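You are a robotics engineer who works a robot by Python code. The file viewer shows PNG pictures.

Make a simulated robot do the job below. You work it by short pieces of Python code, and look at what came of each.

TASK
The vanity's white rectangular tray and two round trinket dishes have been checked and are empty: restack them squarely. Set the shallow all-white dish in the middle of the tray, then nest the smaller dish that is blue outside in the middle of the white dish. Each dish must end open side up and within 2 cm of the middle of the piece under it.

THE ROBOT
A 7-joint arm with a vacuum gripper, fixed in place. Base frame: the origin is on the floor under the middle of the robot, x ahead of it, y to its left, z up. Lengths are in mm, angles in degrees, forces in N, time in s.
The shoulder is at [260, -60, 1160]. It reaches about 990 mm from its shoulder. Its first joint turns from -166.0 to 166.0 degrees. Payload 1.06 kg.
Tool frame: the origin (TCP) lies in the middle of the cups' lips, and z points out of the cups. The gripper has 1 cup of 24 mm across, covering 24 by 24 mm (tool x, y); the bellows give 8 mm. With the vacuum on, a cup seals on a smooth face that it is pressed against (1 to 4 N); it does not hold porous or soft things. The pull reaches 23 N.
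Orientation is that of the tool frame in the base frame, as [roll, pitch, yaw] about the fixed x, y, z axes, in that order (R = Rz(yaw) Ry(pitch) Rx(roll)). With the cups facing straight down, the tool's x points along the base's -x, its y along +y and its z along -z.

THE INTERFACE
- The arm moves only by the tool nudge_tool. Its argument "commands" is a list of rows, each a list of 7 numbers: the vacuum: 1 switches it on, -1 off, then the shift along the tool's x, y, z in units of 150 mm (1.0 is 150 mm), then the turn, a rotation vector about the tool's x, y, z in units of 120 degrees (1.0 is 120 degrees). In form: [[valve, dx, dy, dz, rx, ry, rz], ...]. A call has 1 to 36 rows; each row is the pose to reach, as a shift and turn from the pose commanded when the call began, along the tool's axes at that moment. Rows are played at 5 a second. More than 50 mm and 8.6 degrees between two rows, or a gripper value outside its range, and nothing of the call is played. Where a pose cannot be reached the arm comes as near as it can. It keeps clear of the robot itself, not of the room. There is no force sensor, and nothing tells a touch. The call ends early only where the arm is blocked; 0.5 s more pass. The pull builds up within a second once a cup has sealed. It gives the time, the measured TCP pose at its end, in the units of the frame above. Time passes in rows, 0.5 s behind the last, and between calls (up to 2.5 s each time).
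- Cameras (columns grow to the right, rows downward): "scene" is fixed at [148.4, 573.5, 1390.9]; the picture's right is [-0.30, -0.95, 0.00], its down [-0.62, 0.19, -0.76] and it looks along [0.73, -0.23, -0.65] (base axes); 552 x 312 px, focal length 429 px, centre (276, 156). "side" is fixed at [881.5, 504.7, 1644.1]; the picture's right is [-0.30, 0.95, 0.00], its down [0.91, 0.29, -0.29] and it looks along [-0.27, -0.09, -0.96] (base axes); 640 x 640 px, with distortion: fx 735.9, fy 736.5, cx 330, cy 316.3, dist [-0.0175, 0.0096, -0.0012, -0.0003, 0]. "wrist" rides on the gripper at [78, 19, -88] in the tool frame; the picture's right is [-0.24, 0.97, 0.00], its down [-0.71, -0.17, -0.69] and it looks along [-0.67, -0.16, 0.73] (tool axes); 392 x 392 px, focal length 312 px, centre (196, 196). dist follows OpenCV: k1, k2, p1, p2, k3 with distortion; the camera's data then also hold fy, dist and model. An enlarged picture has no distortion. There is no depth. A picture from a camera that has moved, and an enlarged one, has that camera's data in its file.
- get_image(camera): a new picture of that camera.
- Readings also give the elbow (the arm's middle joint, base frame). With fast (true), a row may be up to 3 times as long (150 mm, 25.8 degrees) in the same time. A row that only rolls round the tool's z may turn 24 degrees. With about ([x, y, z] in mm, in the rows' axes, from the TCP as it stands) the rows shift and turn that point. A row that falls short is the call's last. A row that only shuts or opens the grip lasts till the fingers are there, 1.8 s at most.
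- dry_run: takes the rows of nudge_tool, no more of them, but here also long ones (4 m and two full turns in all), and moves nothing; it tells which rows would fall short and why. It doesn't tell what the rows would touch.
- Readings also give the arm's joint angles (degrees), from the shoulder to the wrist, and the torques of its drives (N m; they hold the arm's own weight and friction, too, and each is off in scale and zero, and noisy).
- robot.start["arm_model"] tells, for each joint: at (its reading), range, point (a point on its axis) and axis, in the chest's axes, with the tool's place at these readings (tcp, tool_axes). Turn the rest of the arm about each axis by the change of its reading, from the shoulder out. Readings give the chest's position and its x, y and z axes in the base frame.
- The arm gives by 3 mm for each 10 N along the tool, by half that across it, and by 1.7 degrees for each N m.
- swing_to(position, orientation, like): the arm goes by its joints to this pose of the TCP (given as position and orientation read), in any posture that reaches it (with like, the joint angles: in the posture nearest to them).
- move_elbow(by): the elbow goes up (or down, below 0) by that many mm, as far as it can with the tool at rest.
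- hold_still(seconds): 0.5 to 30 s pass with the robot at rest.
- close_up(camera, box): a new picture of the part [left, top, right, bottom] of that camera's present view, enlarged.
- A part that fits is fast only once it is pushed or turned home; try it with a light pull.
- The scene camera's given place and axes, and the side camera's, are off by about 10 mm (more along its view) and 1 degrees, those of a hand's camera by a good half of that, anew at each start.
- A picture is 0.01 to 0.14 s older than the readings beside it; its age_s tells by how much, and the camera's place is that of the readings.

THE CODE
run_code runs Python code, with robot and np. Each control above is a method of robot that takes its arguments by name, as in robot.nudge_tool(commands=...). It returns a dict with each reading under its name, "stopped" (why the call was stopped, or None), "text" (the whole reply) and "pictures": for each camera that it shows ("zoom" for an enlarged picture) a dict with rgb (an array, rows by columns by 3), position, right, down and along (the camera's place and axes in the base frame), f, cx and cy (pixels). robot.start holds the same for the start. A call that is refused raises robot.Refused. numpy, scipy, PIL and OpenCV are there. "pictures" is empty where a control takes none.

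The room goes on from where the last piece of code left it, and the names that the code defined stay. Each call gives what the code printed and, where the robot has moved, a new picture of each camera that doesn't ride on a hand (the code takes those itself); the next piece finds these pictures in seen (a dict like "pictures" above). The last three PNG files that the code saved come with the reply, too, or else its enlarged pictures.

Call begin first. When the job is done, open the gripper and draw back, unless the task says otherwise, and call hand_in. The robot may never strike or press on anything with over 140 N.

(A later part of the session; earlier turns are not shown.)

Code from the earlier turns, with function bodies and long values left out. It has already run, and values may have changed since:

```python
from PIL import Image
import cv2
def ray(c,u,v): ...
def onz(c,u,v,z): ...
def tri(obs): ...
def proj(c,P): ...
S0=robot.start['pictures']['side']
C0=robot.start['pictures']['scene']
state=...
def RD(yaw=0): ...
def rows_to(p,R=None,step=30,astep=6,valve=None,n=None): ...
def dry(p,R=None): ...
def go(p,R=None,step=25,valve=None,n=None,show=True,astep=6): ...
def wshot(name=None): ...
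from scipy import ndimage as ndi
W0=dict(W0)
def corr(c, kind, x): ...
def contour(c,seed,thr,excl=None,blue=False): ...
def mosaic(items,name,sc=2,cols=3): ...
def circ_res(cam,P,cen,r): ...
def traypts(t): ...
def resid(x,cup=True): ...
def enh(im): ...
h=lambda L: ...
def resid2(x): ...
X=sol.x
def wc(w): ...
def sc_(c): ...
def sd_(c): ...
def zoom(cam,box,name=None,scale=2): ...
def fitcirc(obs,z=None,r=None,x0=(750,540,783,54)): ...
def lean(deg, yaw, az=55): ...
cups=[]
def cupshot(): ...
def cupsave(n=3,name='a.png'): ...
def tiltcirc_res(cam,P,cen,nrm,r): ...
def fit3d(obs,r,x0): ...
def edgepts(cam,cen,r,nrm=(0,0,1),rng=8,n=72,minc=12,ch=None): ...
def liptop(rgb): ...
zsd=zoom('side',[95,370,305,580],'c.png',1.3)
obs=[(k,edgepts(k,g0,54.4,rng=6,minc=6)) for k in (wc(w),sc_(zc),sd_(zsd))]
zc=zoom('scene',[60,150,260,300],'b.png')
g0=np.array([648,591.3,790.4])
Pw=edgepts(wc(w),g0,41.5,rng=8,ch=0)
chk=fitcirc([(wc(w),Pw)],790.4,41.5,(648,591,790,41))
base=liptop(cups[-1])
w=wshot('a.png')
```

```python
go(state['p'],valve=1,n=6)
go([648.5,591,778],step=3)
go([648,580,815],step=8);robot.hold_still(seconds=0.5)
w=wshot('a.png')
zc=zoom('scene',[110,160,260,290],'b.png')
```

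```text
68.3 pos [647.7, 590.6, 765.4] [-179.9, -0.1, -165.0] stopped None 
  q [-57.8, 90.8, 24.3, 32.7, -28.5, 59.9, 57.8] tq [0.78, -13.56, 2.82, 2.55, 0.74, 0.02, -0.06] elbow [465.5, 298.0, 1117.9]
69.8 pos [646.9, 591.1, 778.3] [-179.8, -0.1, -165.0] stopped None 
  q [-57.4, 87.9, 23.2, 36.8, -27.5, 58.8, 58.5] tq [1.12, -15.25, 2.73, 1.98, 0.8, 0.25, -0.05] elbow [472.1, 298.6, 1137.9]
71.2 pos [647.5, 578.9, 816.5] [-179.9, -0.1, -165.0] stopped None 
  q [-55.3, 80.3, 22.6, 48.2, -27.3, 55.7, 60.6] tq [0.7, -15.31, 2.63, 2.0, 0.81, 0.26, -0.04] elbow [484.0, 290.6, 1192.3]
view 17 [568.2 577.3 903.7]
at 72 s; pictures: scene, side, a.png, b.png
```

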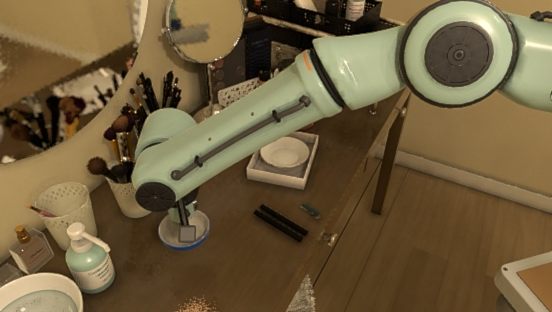

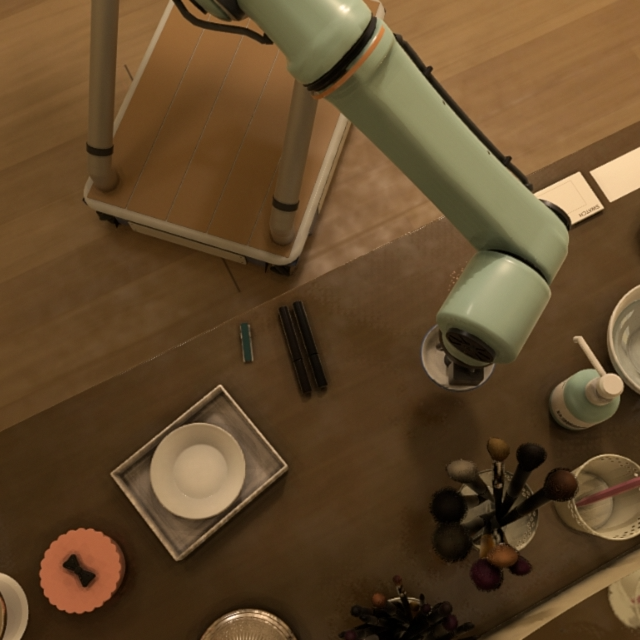

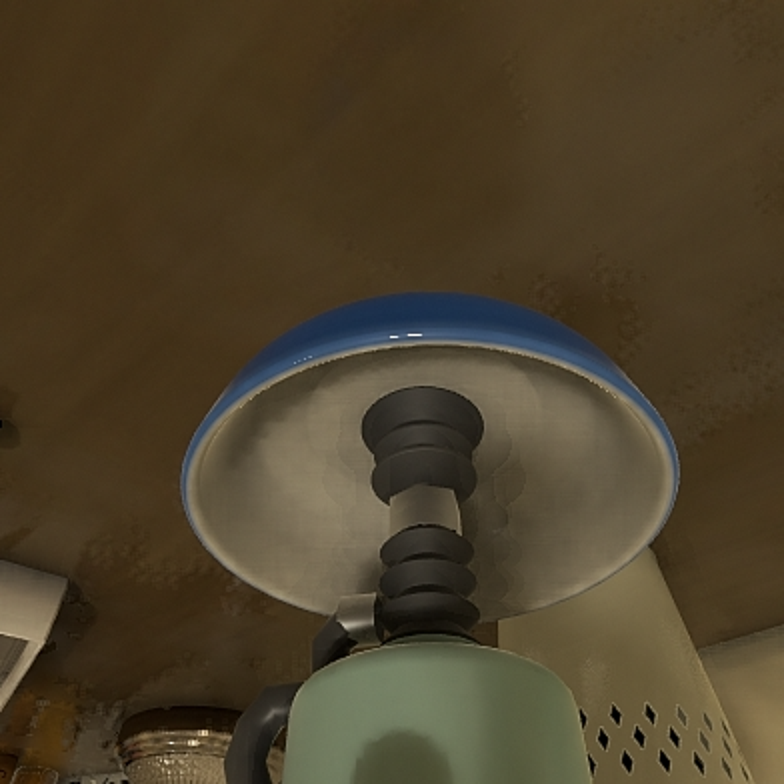

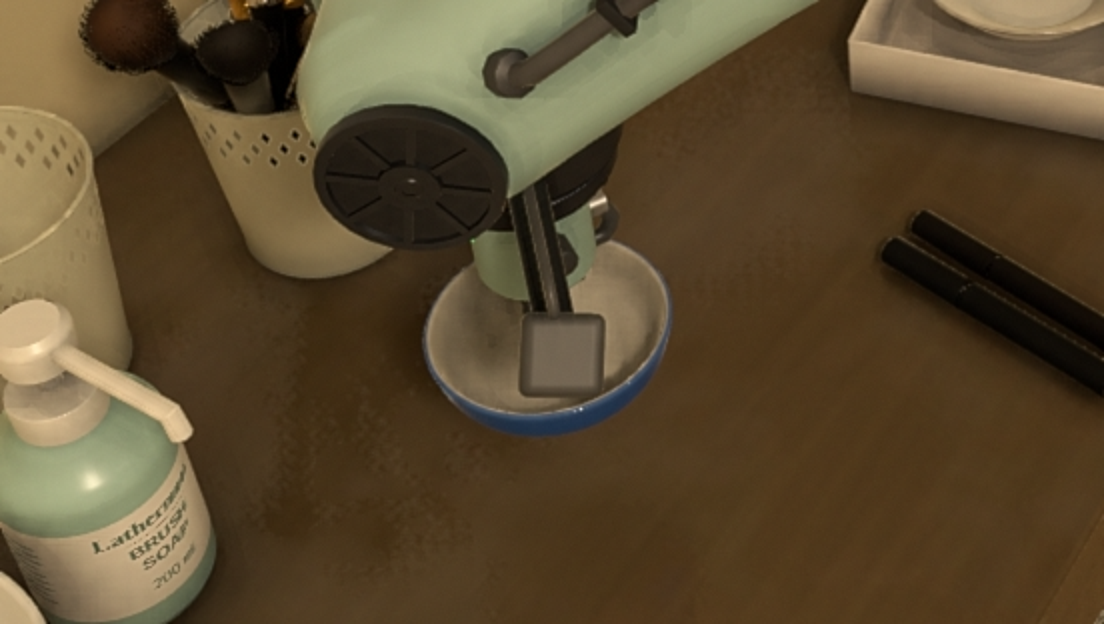

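```python
go([680,500,845],step=14)
go([854,335.6,845],step=15)
go([854,335.6,815],step=7);robot.hold_still(seconds=0.5)
w=wshot('a.png')
zc=zoom('scene',[225,110,335,200],'b.png')
zsd=zoom('side',[95,370,305,580],'c.png',1.3)
tcp=np.array(state['last']['position']);g0=tcp+[0,0,22]
Pw=edgepts(wc(w),g0,41.5,rng=5,minc=10,ch=0);fx1=fitcirc([(wc(w),Pw)],None,41.3,(*g0,41));print(len(Pw),fx1,'offset',fx1[0][:3]-tcp)
g0=np.array([853.5,335,787.3])
for k in (wc(w),sc_(zc),sd_(zsd)):
    P=edgepts(k,g0,54.4,rng=5,minc=6);print(len(P),fitcirc([(k,P)],787.3,54.4,(853,335,787,54)))
```

```text
73.4 pos [679.5, 498.7, 845.6] [-179.9, -0.1, -165.1] stopped None 
  q [-48.6, 68.9, 18.6, 68.9, -24.4, 46.1, 58.1] tq [0.43, -14.71, 2.47, 2.13, 0.56, 0.25, 0.01] elbow [515.2, 244.9, 1274.8]
77.0 pos [853.3, 335.9, 845.5] [-179.9, -0.2, -165.0] stopped None 
  q [-28.5, 71.0, 20.8, 64.6, -26.5, 48.9, 38.8] tq [0.39, -15.32, 2.52, 2.7, 0.64, 0.1, -0.02] elbow [606.5, 142.1, 1260.4]
78.5 pos [855.7, 335.9, 816.6] [-179.8, -0.1, -165.0] stopped None 
  q [-29.0, 74.2, 20.3, 62.6, -27.0, 47.6, 38.8] tq [1.15, -15.01, 3.05, 2.22, 0.68, 0.26, -0.08] elbow [607.0, 149.4, 1236.1]
view 18 [775.  333.2 903.6]
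36 (array([854.55, 335.23, 837.87,  41.  ]), np.float64(2.9665417685361755), np.float64(1.8348190542537575)) offset [-1.15 -0.67 21.27]
43 (array([854.25, 335.03, 787.  ,  54.  ]), np.float64(0.5219952198540525), np.float64(0.2984702224192966))
52 (array([852.74, 335.05, 787.  ,  54.  ]), np.float64(0.494085797101292), np.float64(0.24145092125044232))
34 (array([853.92, 334.82, 787.  ,  54.  ]), np.float64(0.8843335144822407), np.float64(0.23177409729995502))
at 79 s; pictures: scene, side, a.png, b.png, c.png
```

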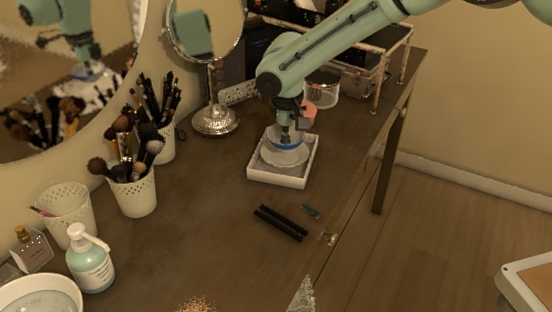

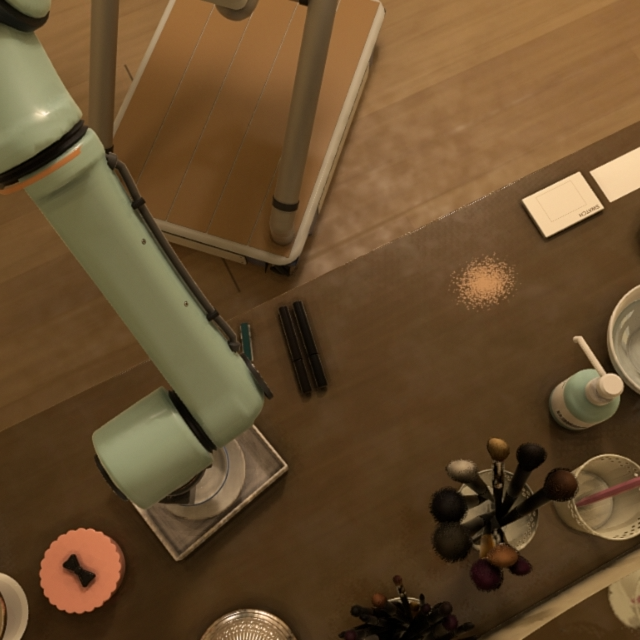

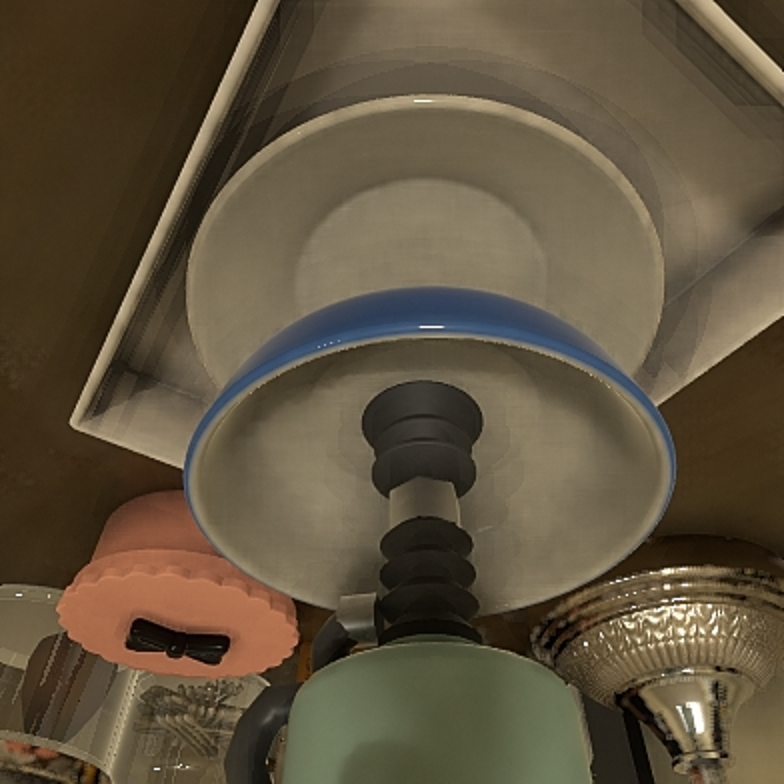

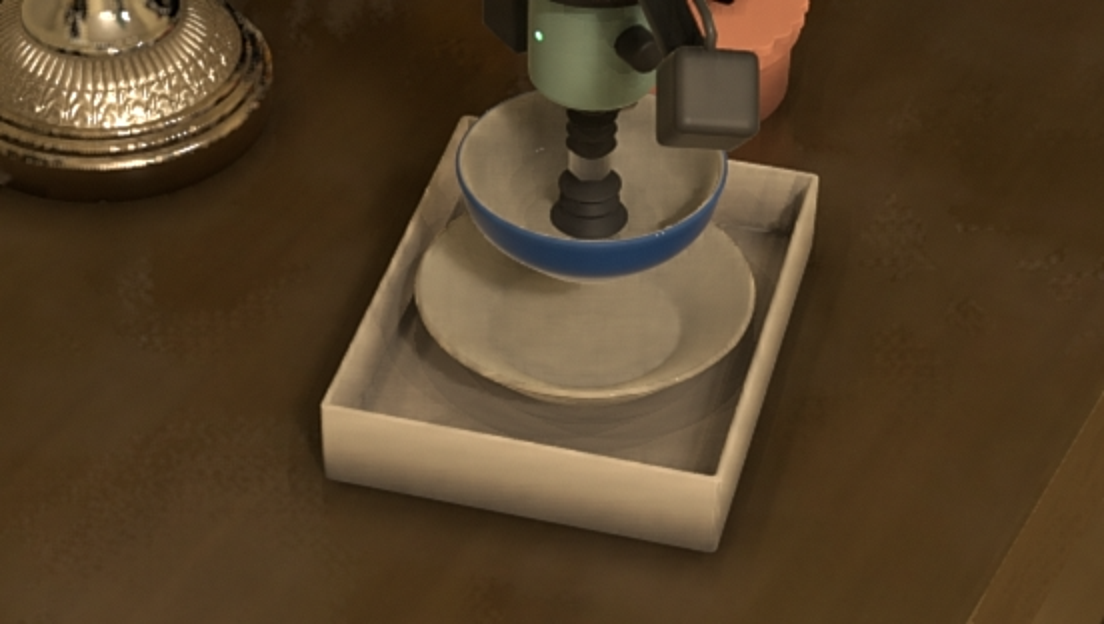

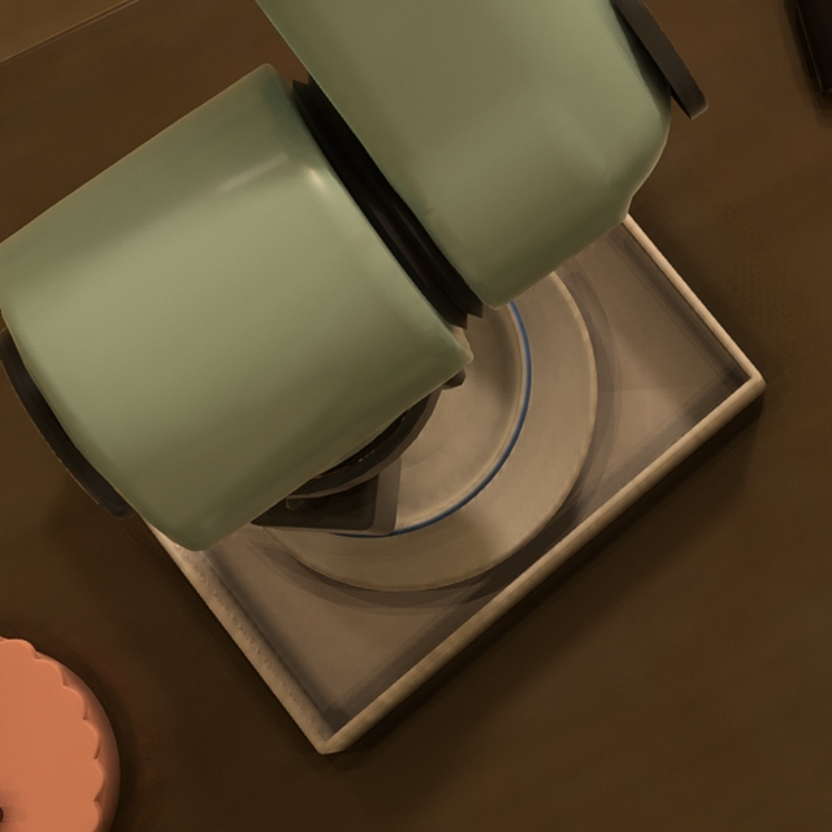

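```python
go([854,335.5,788],step=4);cupshot()
for z_ in [784,782,780,778.5,777]:
    go([854,335.5,z_],step=1.5,show=False);cupshot();L=state['last'];print(z_,L['position'],L['joint torques'],liptop(cups[-1]))
    if L['position'][2]-z_>2.6 and L['joint torques'][1]>-13.8: break
w=wshot('a.png')
zc=zoom('scene',[225,110,335,200],'b.png')
```

```text
80.8 pos [853.9, 336.1, 788.5] [-179.9, -0.1, -165.0] stopped None 
  q [-29.4, 77.2, 20.0, 60.5, -27.5, 46.6, 38.7] tq [0.95, -15.93, 2.66, 2.63, 0.66, 0.17, -0.06] elbow [610.8, 155.9, 1215.5]
784 [854.3, 335.2, 784.7] [0.46, -15.76, 2.81, 2.58, 0.79, 0.29, -0.03] 88
782 [854.8, 334.2, 783.0] [1.12, -15.9, 2.45, 2.47, 0.73, 0.17, 0.01] 87
780 [854.8, 334.2, 781.2] [0.96, -15.72, 2.56, 2.27, 0.65, 0.11, -0.08] 87
778.5 [853.9, 335.1, 779.5] [0.64, -14.91, 2.82, 2.3, 0.72, 0.25, -0.03] 87
777 [853.9, 335.5, 779.2] [1.18, -11.51, 2.05, 4.51, 1.11, 0.48, -0.05] 88
view 19 [774.5 332.8 867.8]
at 85 s; pictures: scene, side, a.png, b.png
```

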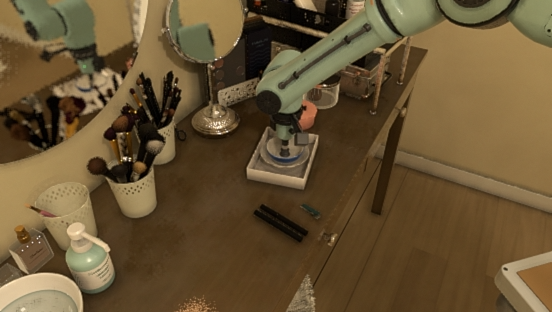

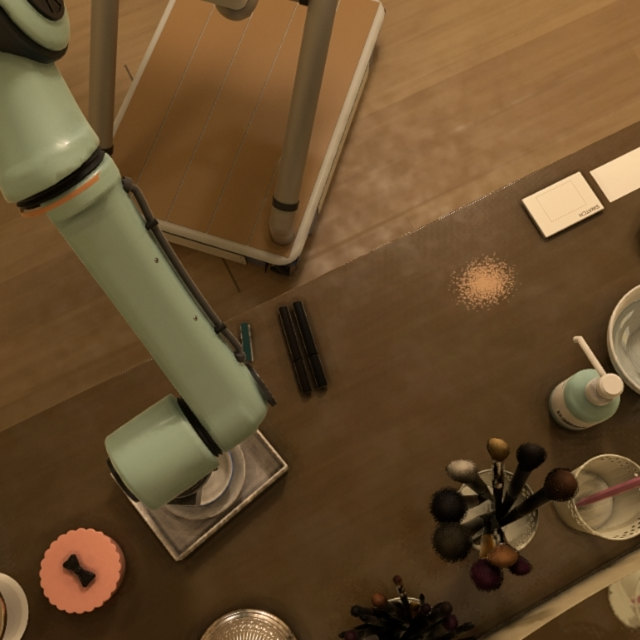

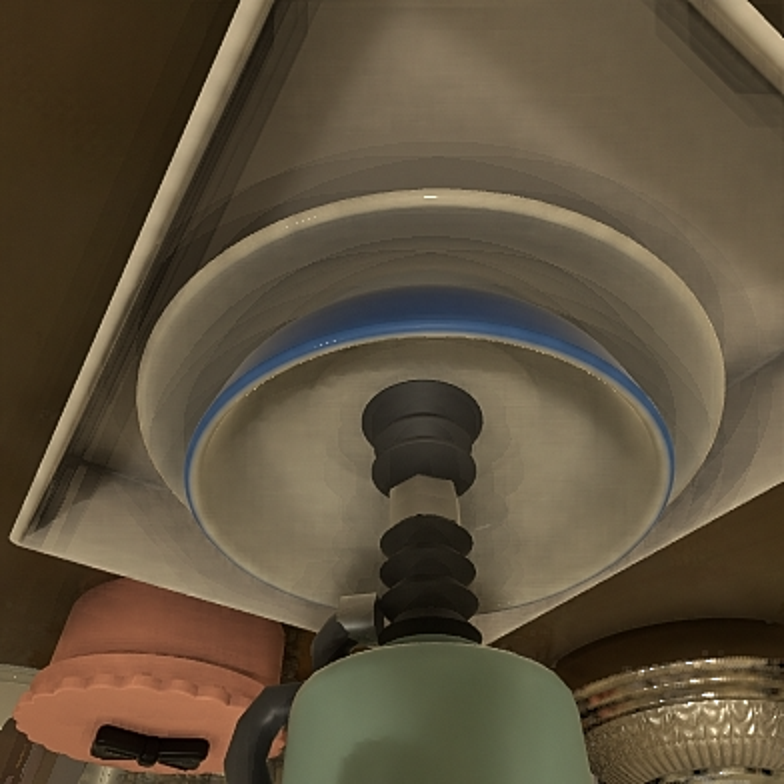

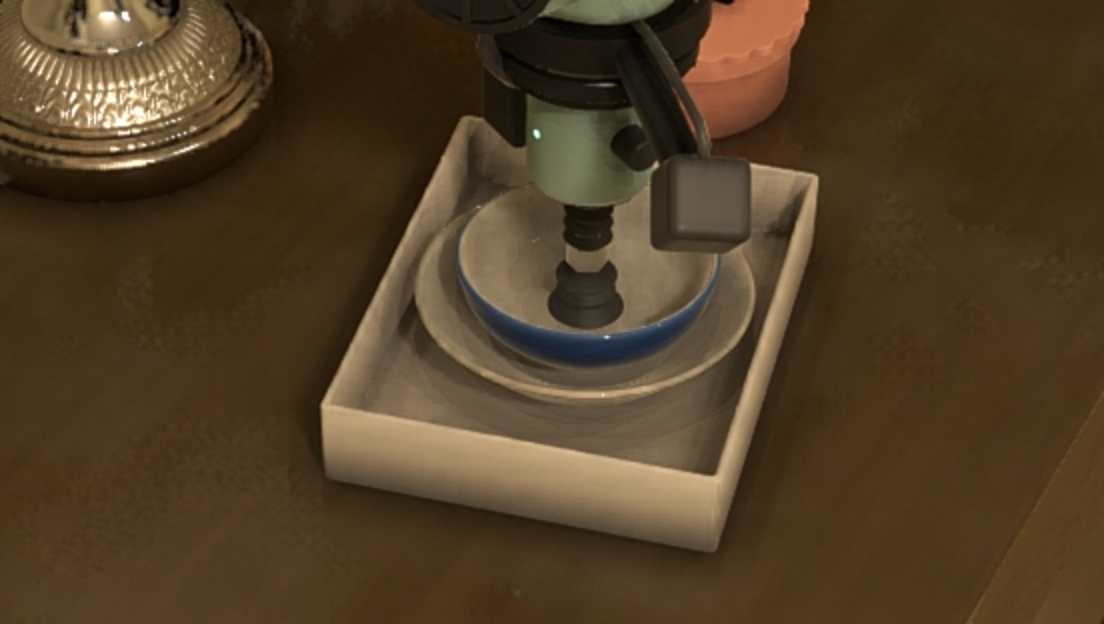

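```python
go(state['p'],valve=-1,n=6)
go([854,335.5,792],step=3)
go([850,335,860],step=12)
go([740,330,910],RD(0),step=20);robot.hold_still(seconds=0.5)
w=wshot('a.png')
go([654,272,1005],RD(0),step=25);robot.hold_still(seconds=3)
zc=zoom('scene',[225,110,335,200],'b.png')
zsd=zoom('side',[95,370,305,580],'c.png',1.3)
ks=(sc_(zc),sd_(zsd))
g0=np.array([853.7,335,787.3]);fw=fit3d([(k,edgepts(k,g0,54.4,rng=4,minc=6)) for k in ks],54.4,g0)
g0=np.array([853.7,335,801.5]);fb=fit3d([(k,edgepts(k,g0,41.5,rng=6,minc=10,ch=0)) for k in ks],41.3,g0)
print('white',fw,'blue',fb)
print('white-tray',np.linalg.norm(fw[0][:2]-X[18:20]),'blue-white',np.linalg.norm(fw[0][:2]-fb[0][:2]))
```

```text
86.5 pos [853.8, 334.3, 777.5] [-179.9, -0.1, -165.0] stopped None 
  q [-29.5, 78.3, 19.8, 59.9, -27.6, 46.0, 38.7] tq [0.95, -30.24, 3.67, -2.92, -0.29, 0.26, -0.05] elbow [611.5, 154.6, 1206.9]
88.1 pos [854.3, 336.2, 791.9] [-179.9, -0.1, -165.0] stopped None 
  q [-29.3, 76.5, 19.8, 61.3, -27.1, 46.4, 38.6] tq [1.21, -30.97, 3.76, -3.56, -0.36, 0.27, -0.07] elbow [611.2, 154.1, 1219.1]
89.9 pos [849.4, 335.3, 860.6] [-179.9, -0.1, -165.1] stopped None 
  q [-28.9, 68.7, 19.8, 66.7, -25.0, 48.8, 38.5] tq [0.64, -30.52, 4.04, -4.08, -0.46, 0.3, -0.09] elbow [600.9, 145.9, 1275.6]
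91.8 pos [740.0, 329.1, 911.0] [179.8, 0.1, -179.9] stopped None 
  q [-36.1, 52.7, 13.4, 92.4, -18.0, 36.7, 58.9] tq [0.86, -27.03, 2.79, -3.23, -0.26, 0.17, -0.02] elbow [537.5, 153.3, 1381.5]
view 20 [661.5 347.6 998.5]
93.9 pos [654.8, 270.8, 1005.7] [179.8, 0.1, -179.9] stopped None 
  q [-37.0, 33.5, 13.4, 113.3, -13.1, 34.3, 59.2] tq [1.13, -20.9, 2.91, -3.17, -0.21, 0.26, -0.1] elbow [462.7, 105.3, 1483.9]
white (array([853.6 , 334.63, 787.85,  -0.02,   0.03]), np.float64(0.42453844298444815)) blue (array([853.13, 333.8 , 800.87,   0.  ,   0.  ]), np.float64(0.2992403461561694))
white-tray 1.8292078678333428 blue-white 0.9511334562138303
at 97 s; pictures: scene, side, a.png, b.png, c.png
```

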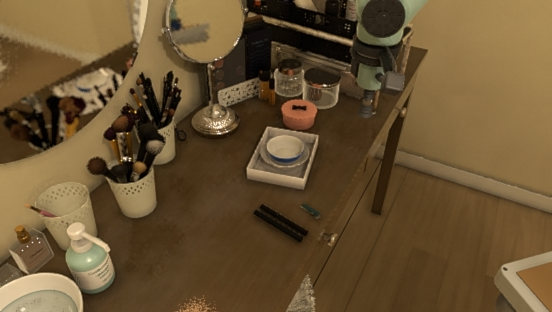

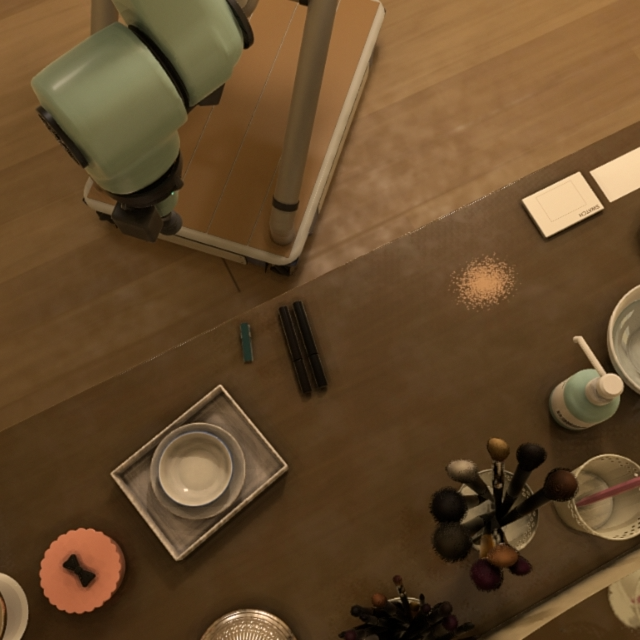

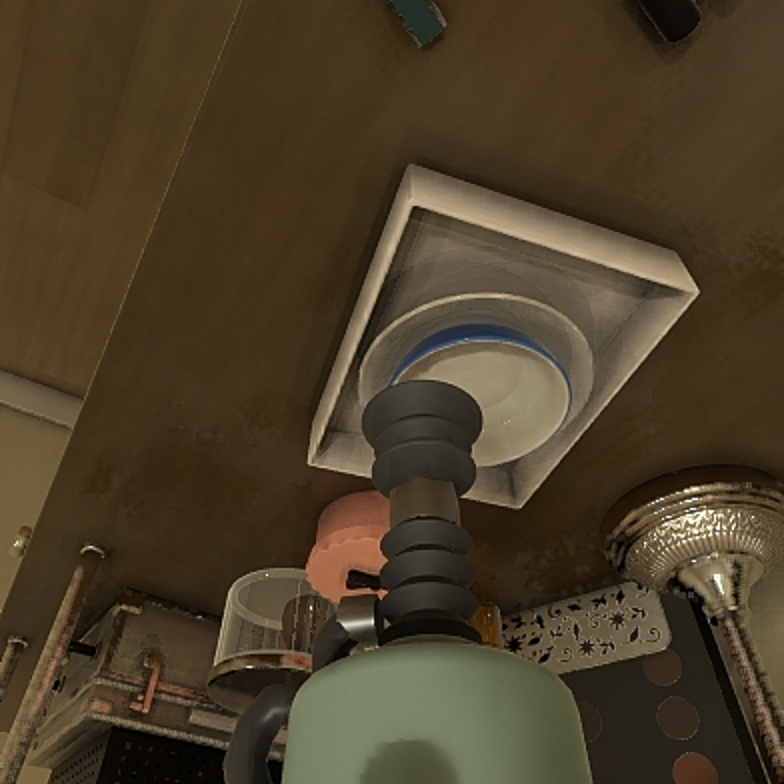

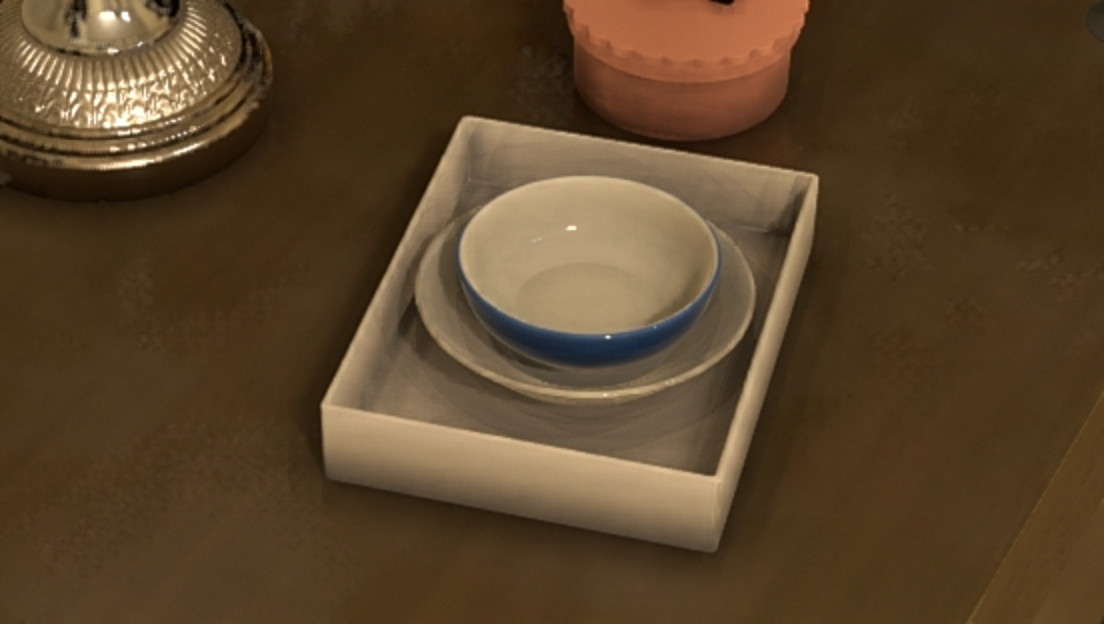

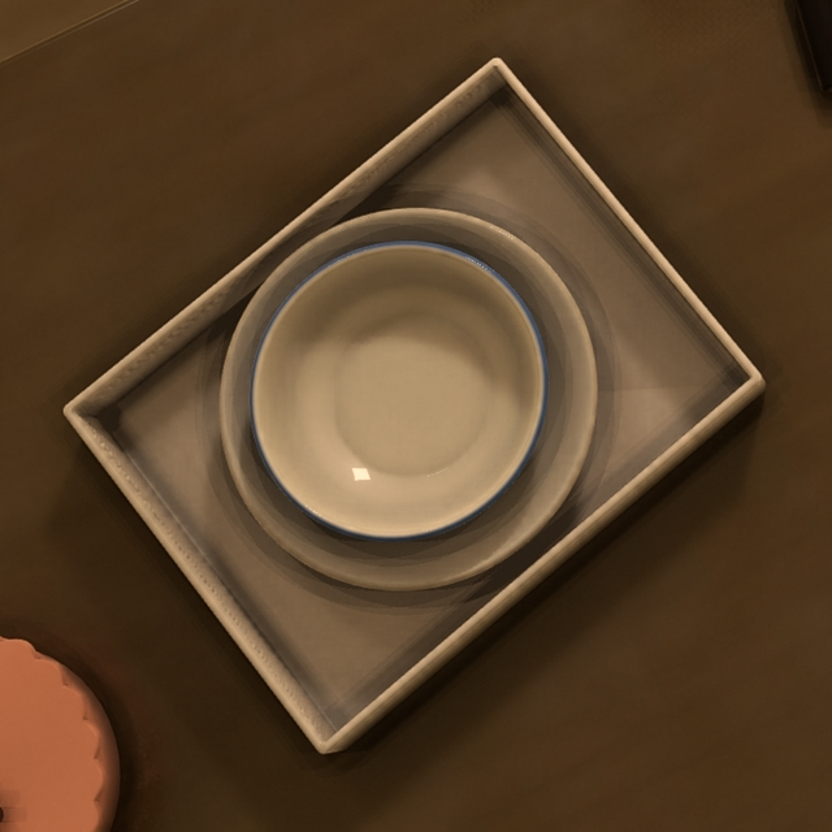

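```python
for n,c0 in (('side',S0),('scene',C0)):
    now=robot.get_image(camera=n)['pictures'][n]['rgb']
    A_=ndi.gaussian_filter(now.astype(float),(1,1,0));B_=ndi.gaussian_filter(c0['rgb'].astype(float),(1,1,0))
    d=np.clip(abs(A_*B_.mean()/A_.mean()-B_)*4,0,255).astype(np.uint8)
    Image.fromarray(np.hstack([c0['rgb'],now,d])).save(n+'_diff.png')
```

```text
at 97 s; pictures: side_diff.png, scene_diff.png
```

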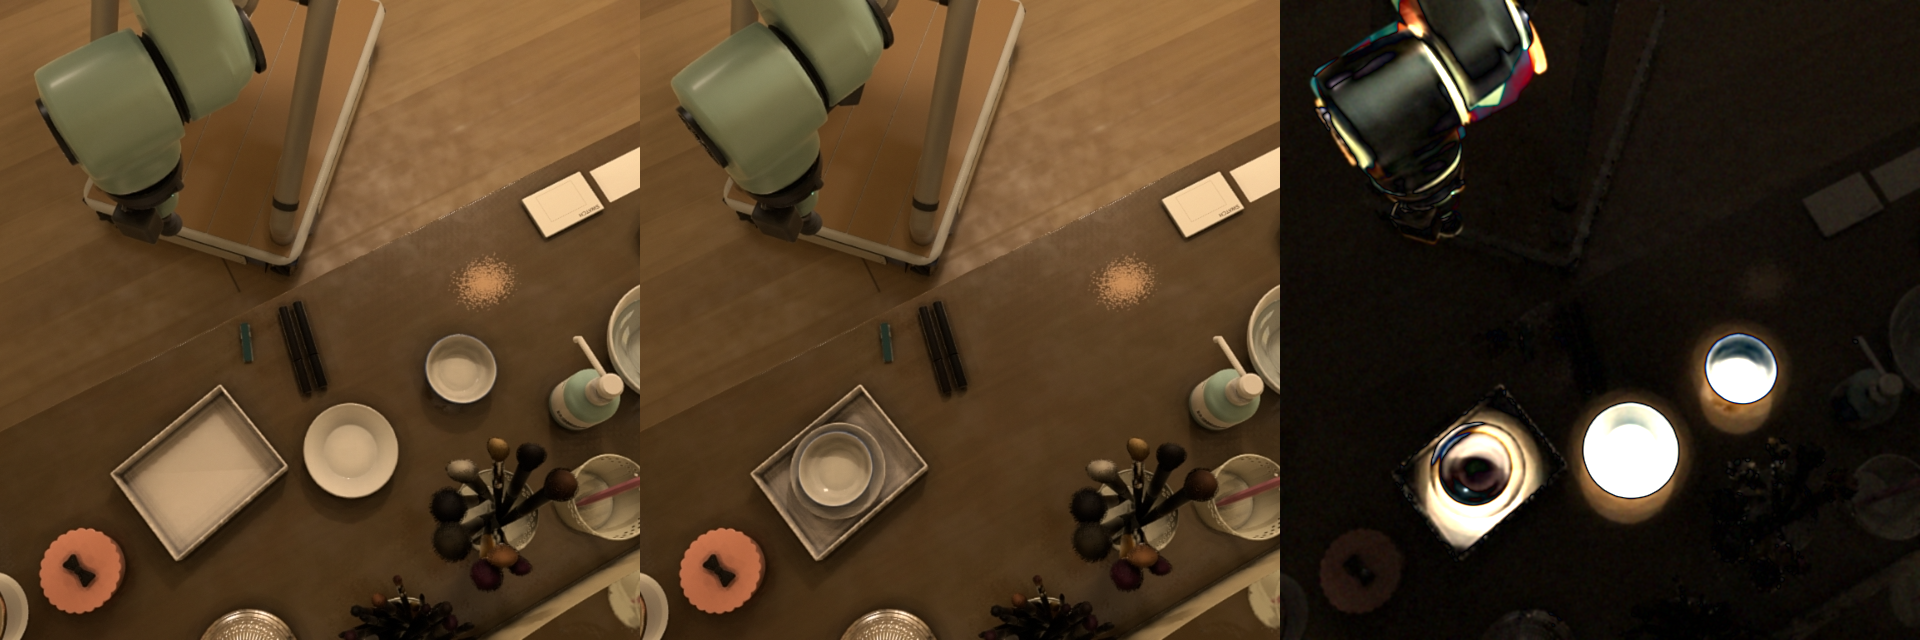

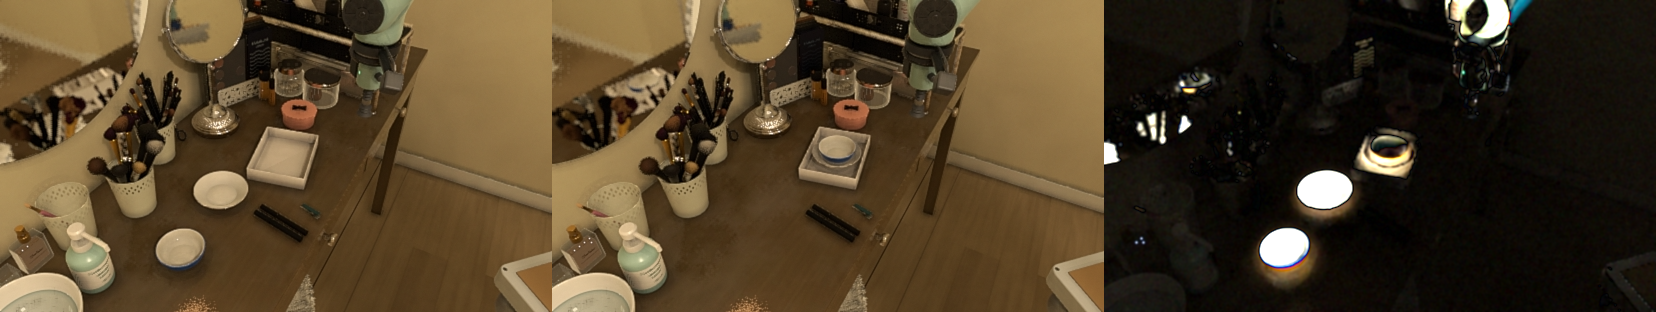

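```python
now=robot.get_image(camera='scene')['pictures']['scene']['rgb']
f=lambda im:cv2.resize((255*(im[0:125,200:320]/255.)**0.55).astype(np.uint8),None,fx=6,fy=6,interpolation=cv2.INTER_CUBIC)
Image.fromarray(np.hstack([f(C0['rgb']),f(now)])).save('a.png')
g=lambda im:cv2.resize((255*(im[255:392,240:392]/255.)**0.55).astype(np.uint8),None,fx=5,fy=5,interpolation=cv2.INTER_CUBIC)
wn=robot.get_image(camera='wrist')['pictures']['wrist']
Image.fromarray(np.hstack([g(W0['rgb']),g(wn['rgb'])])).save('b.png')
```

```text
at 97 s; pictures: a.png, b.png
```

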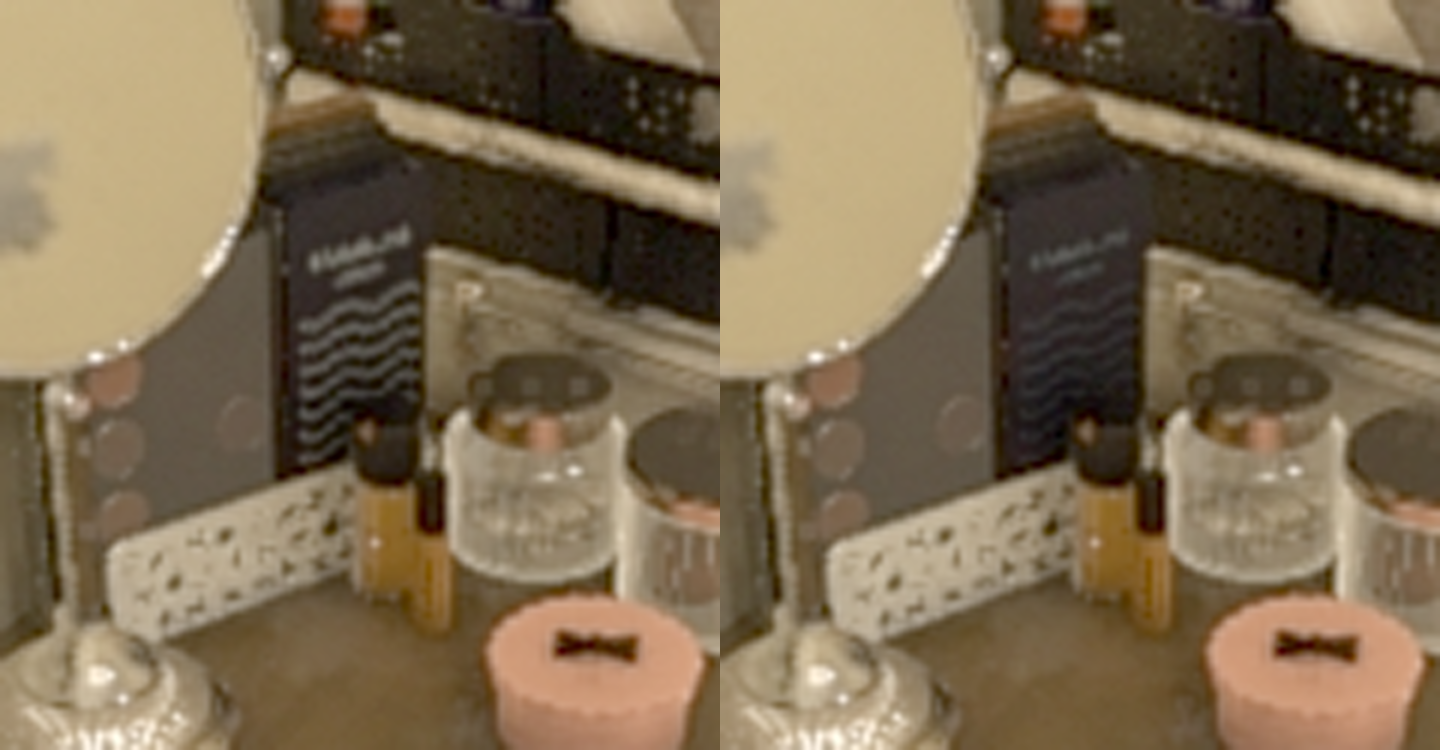

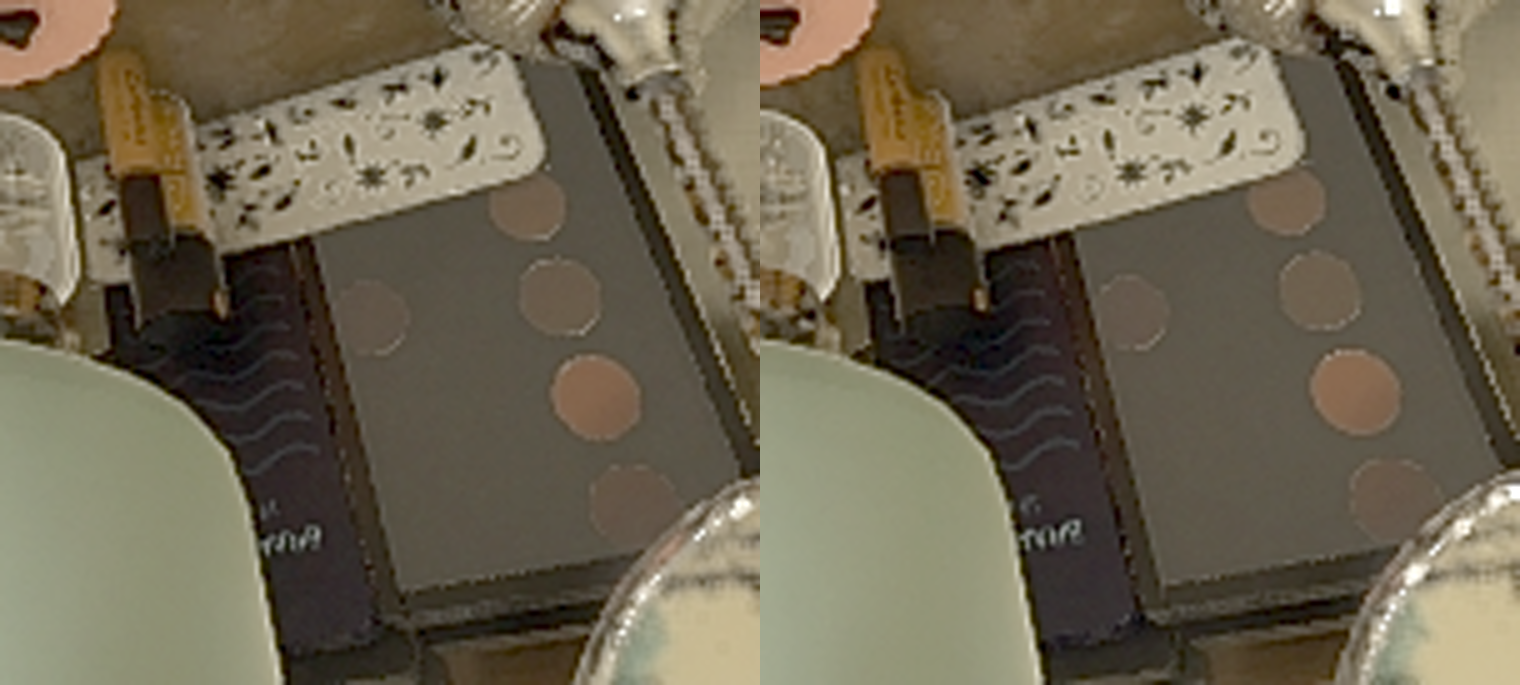

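Request:
hand_in()

```text
Handed in.
```

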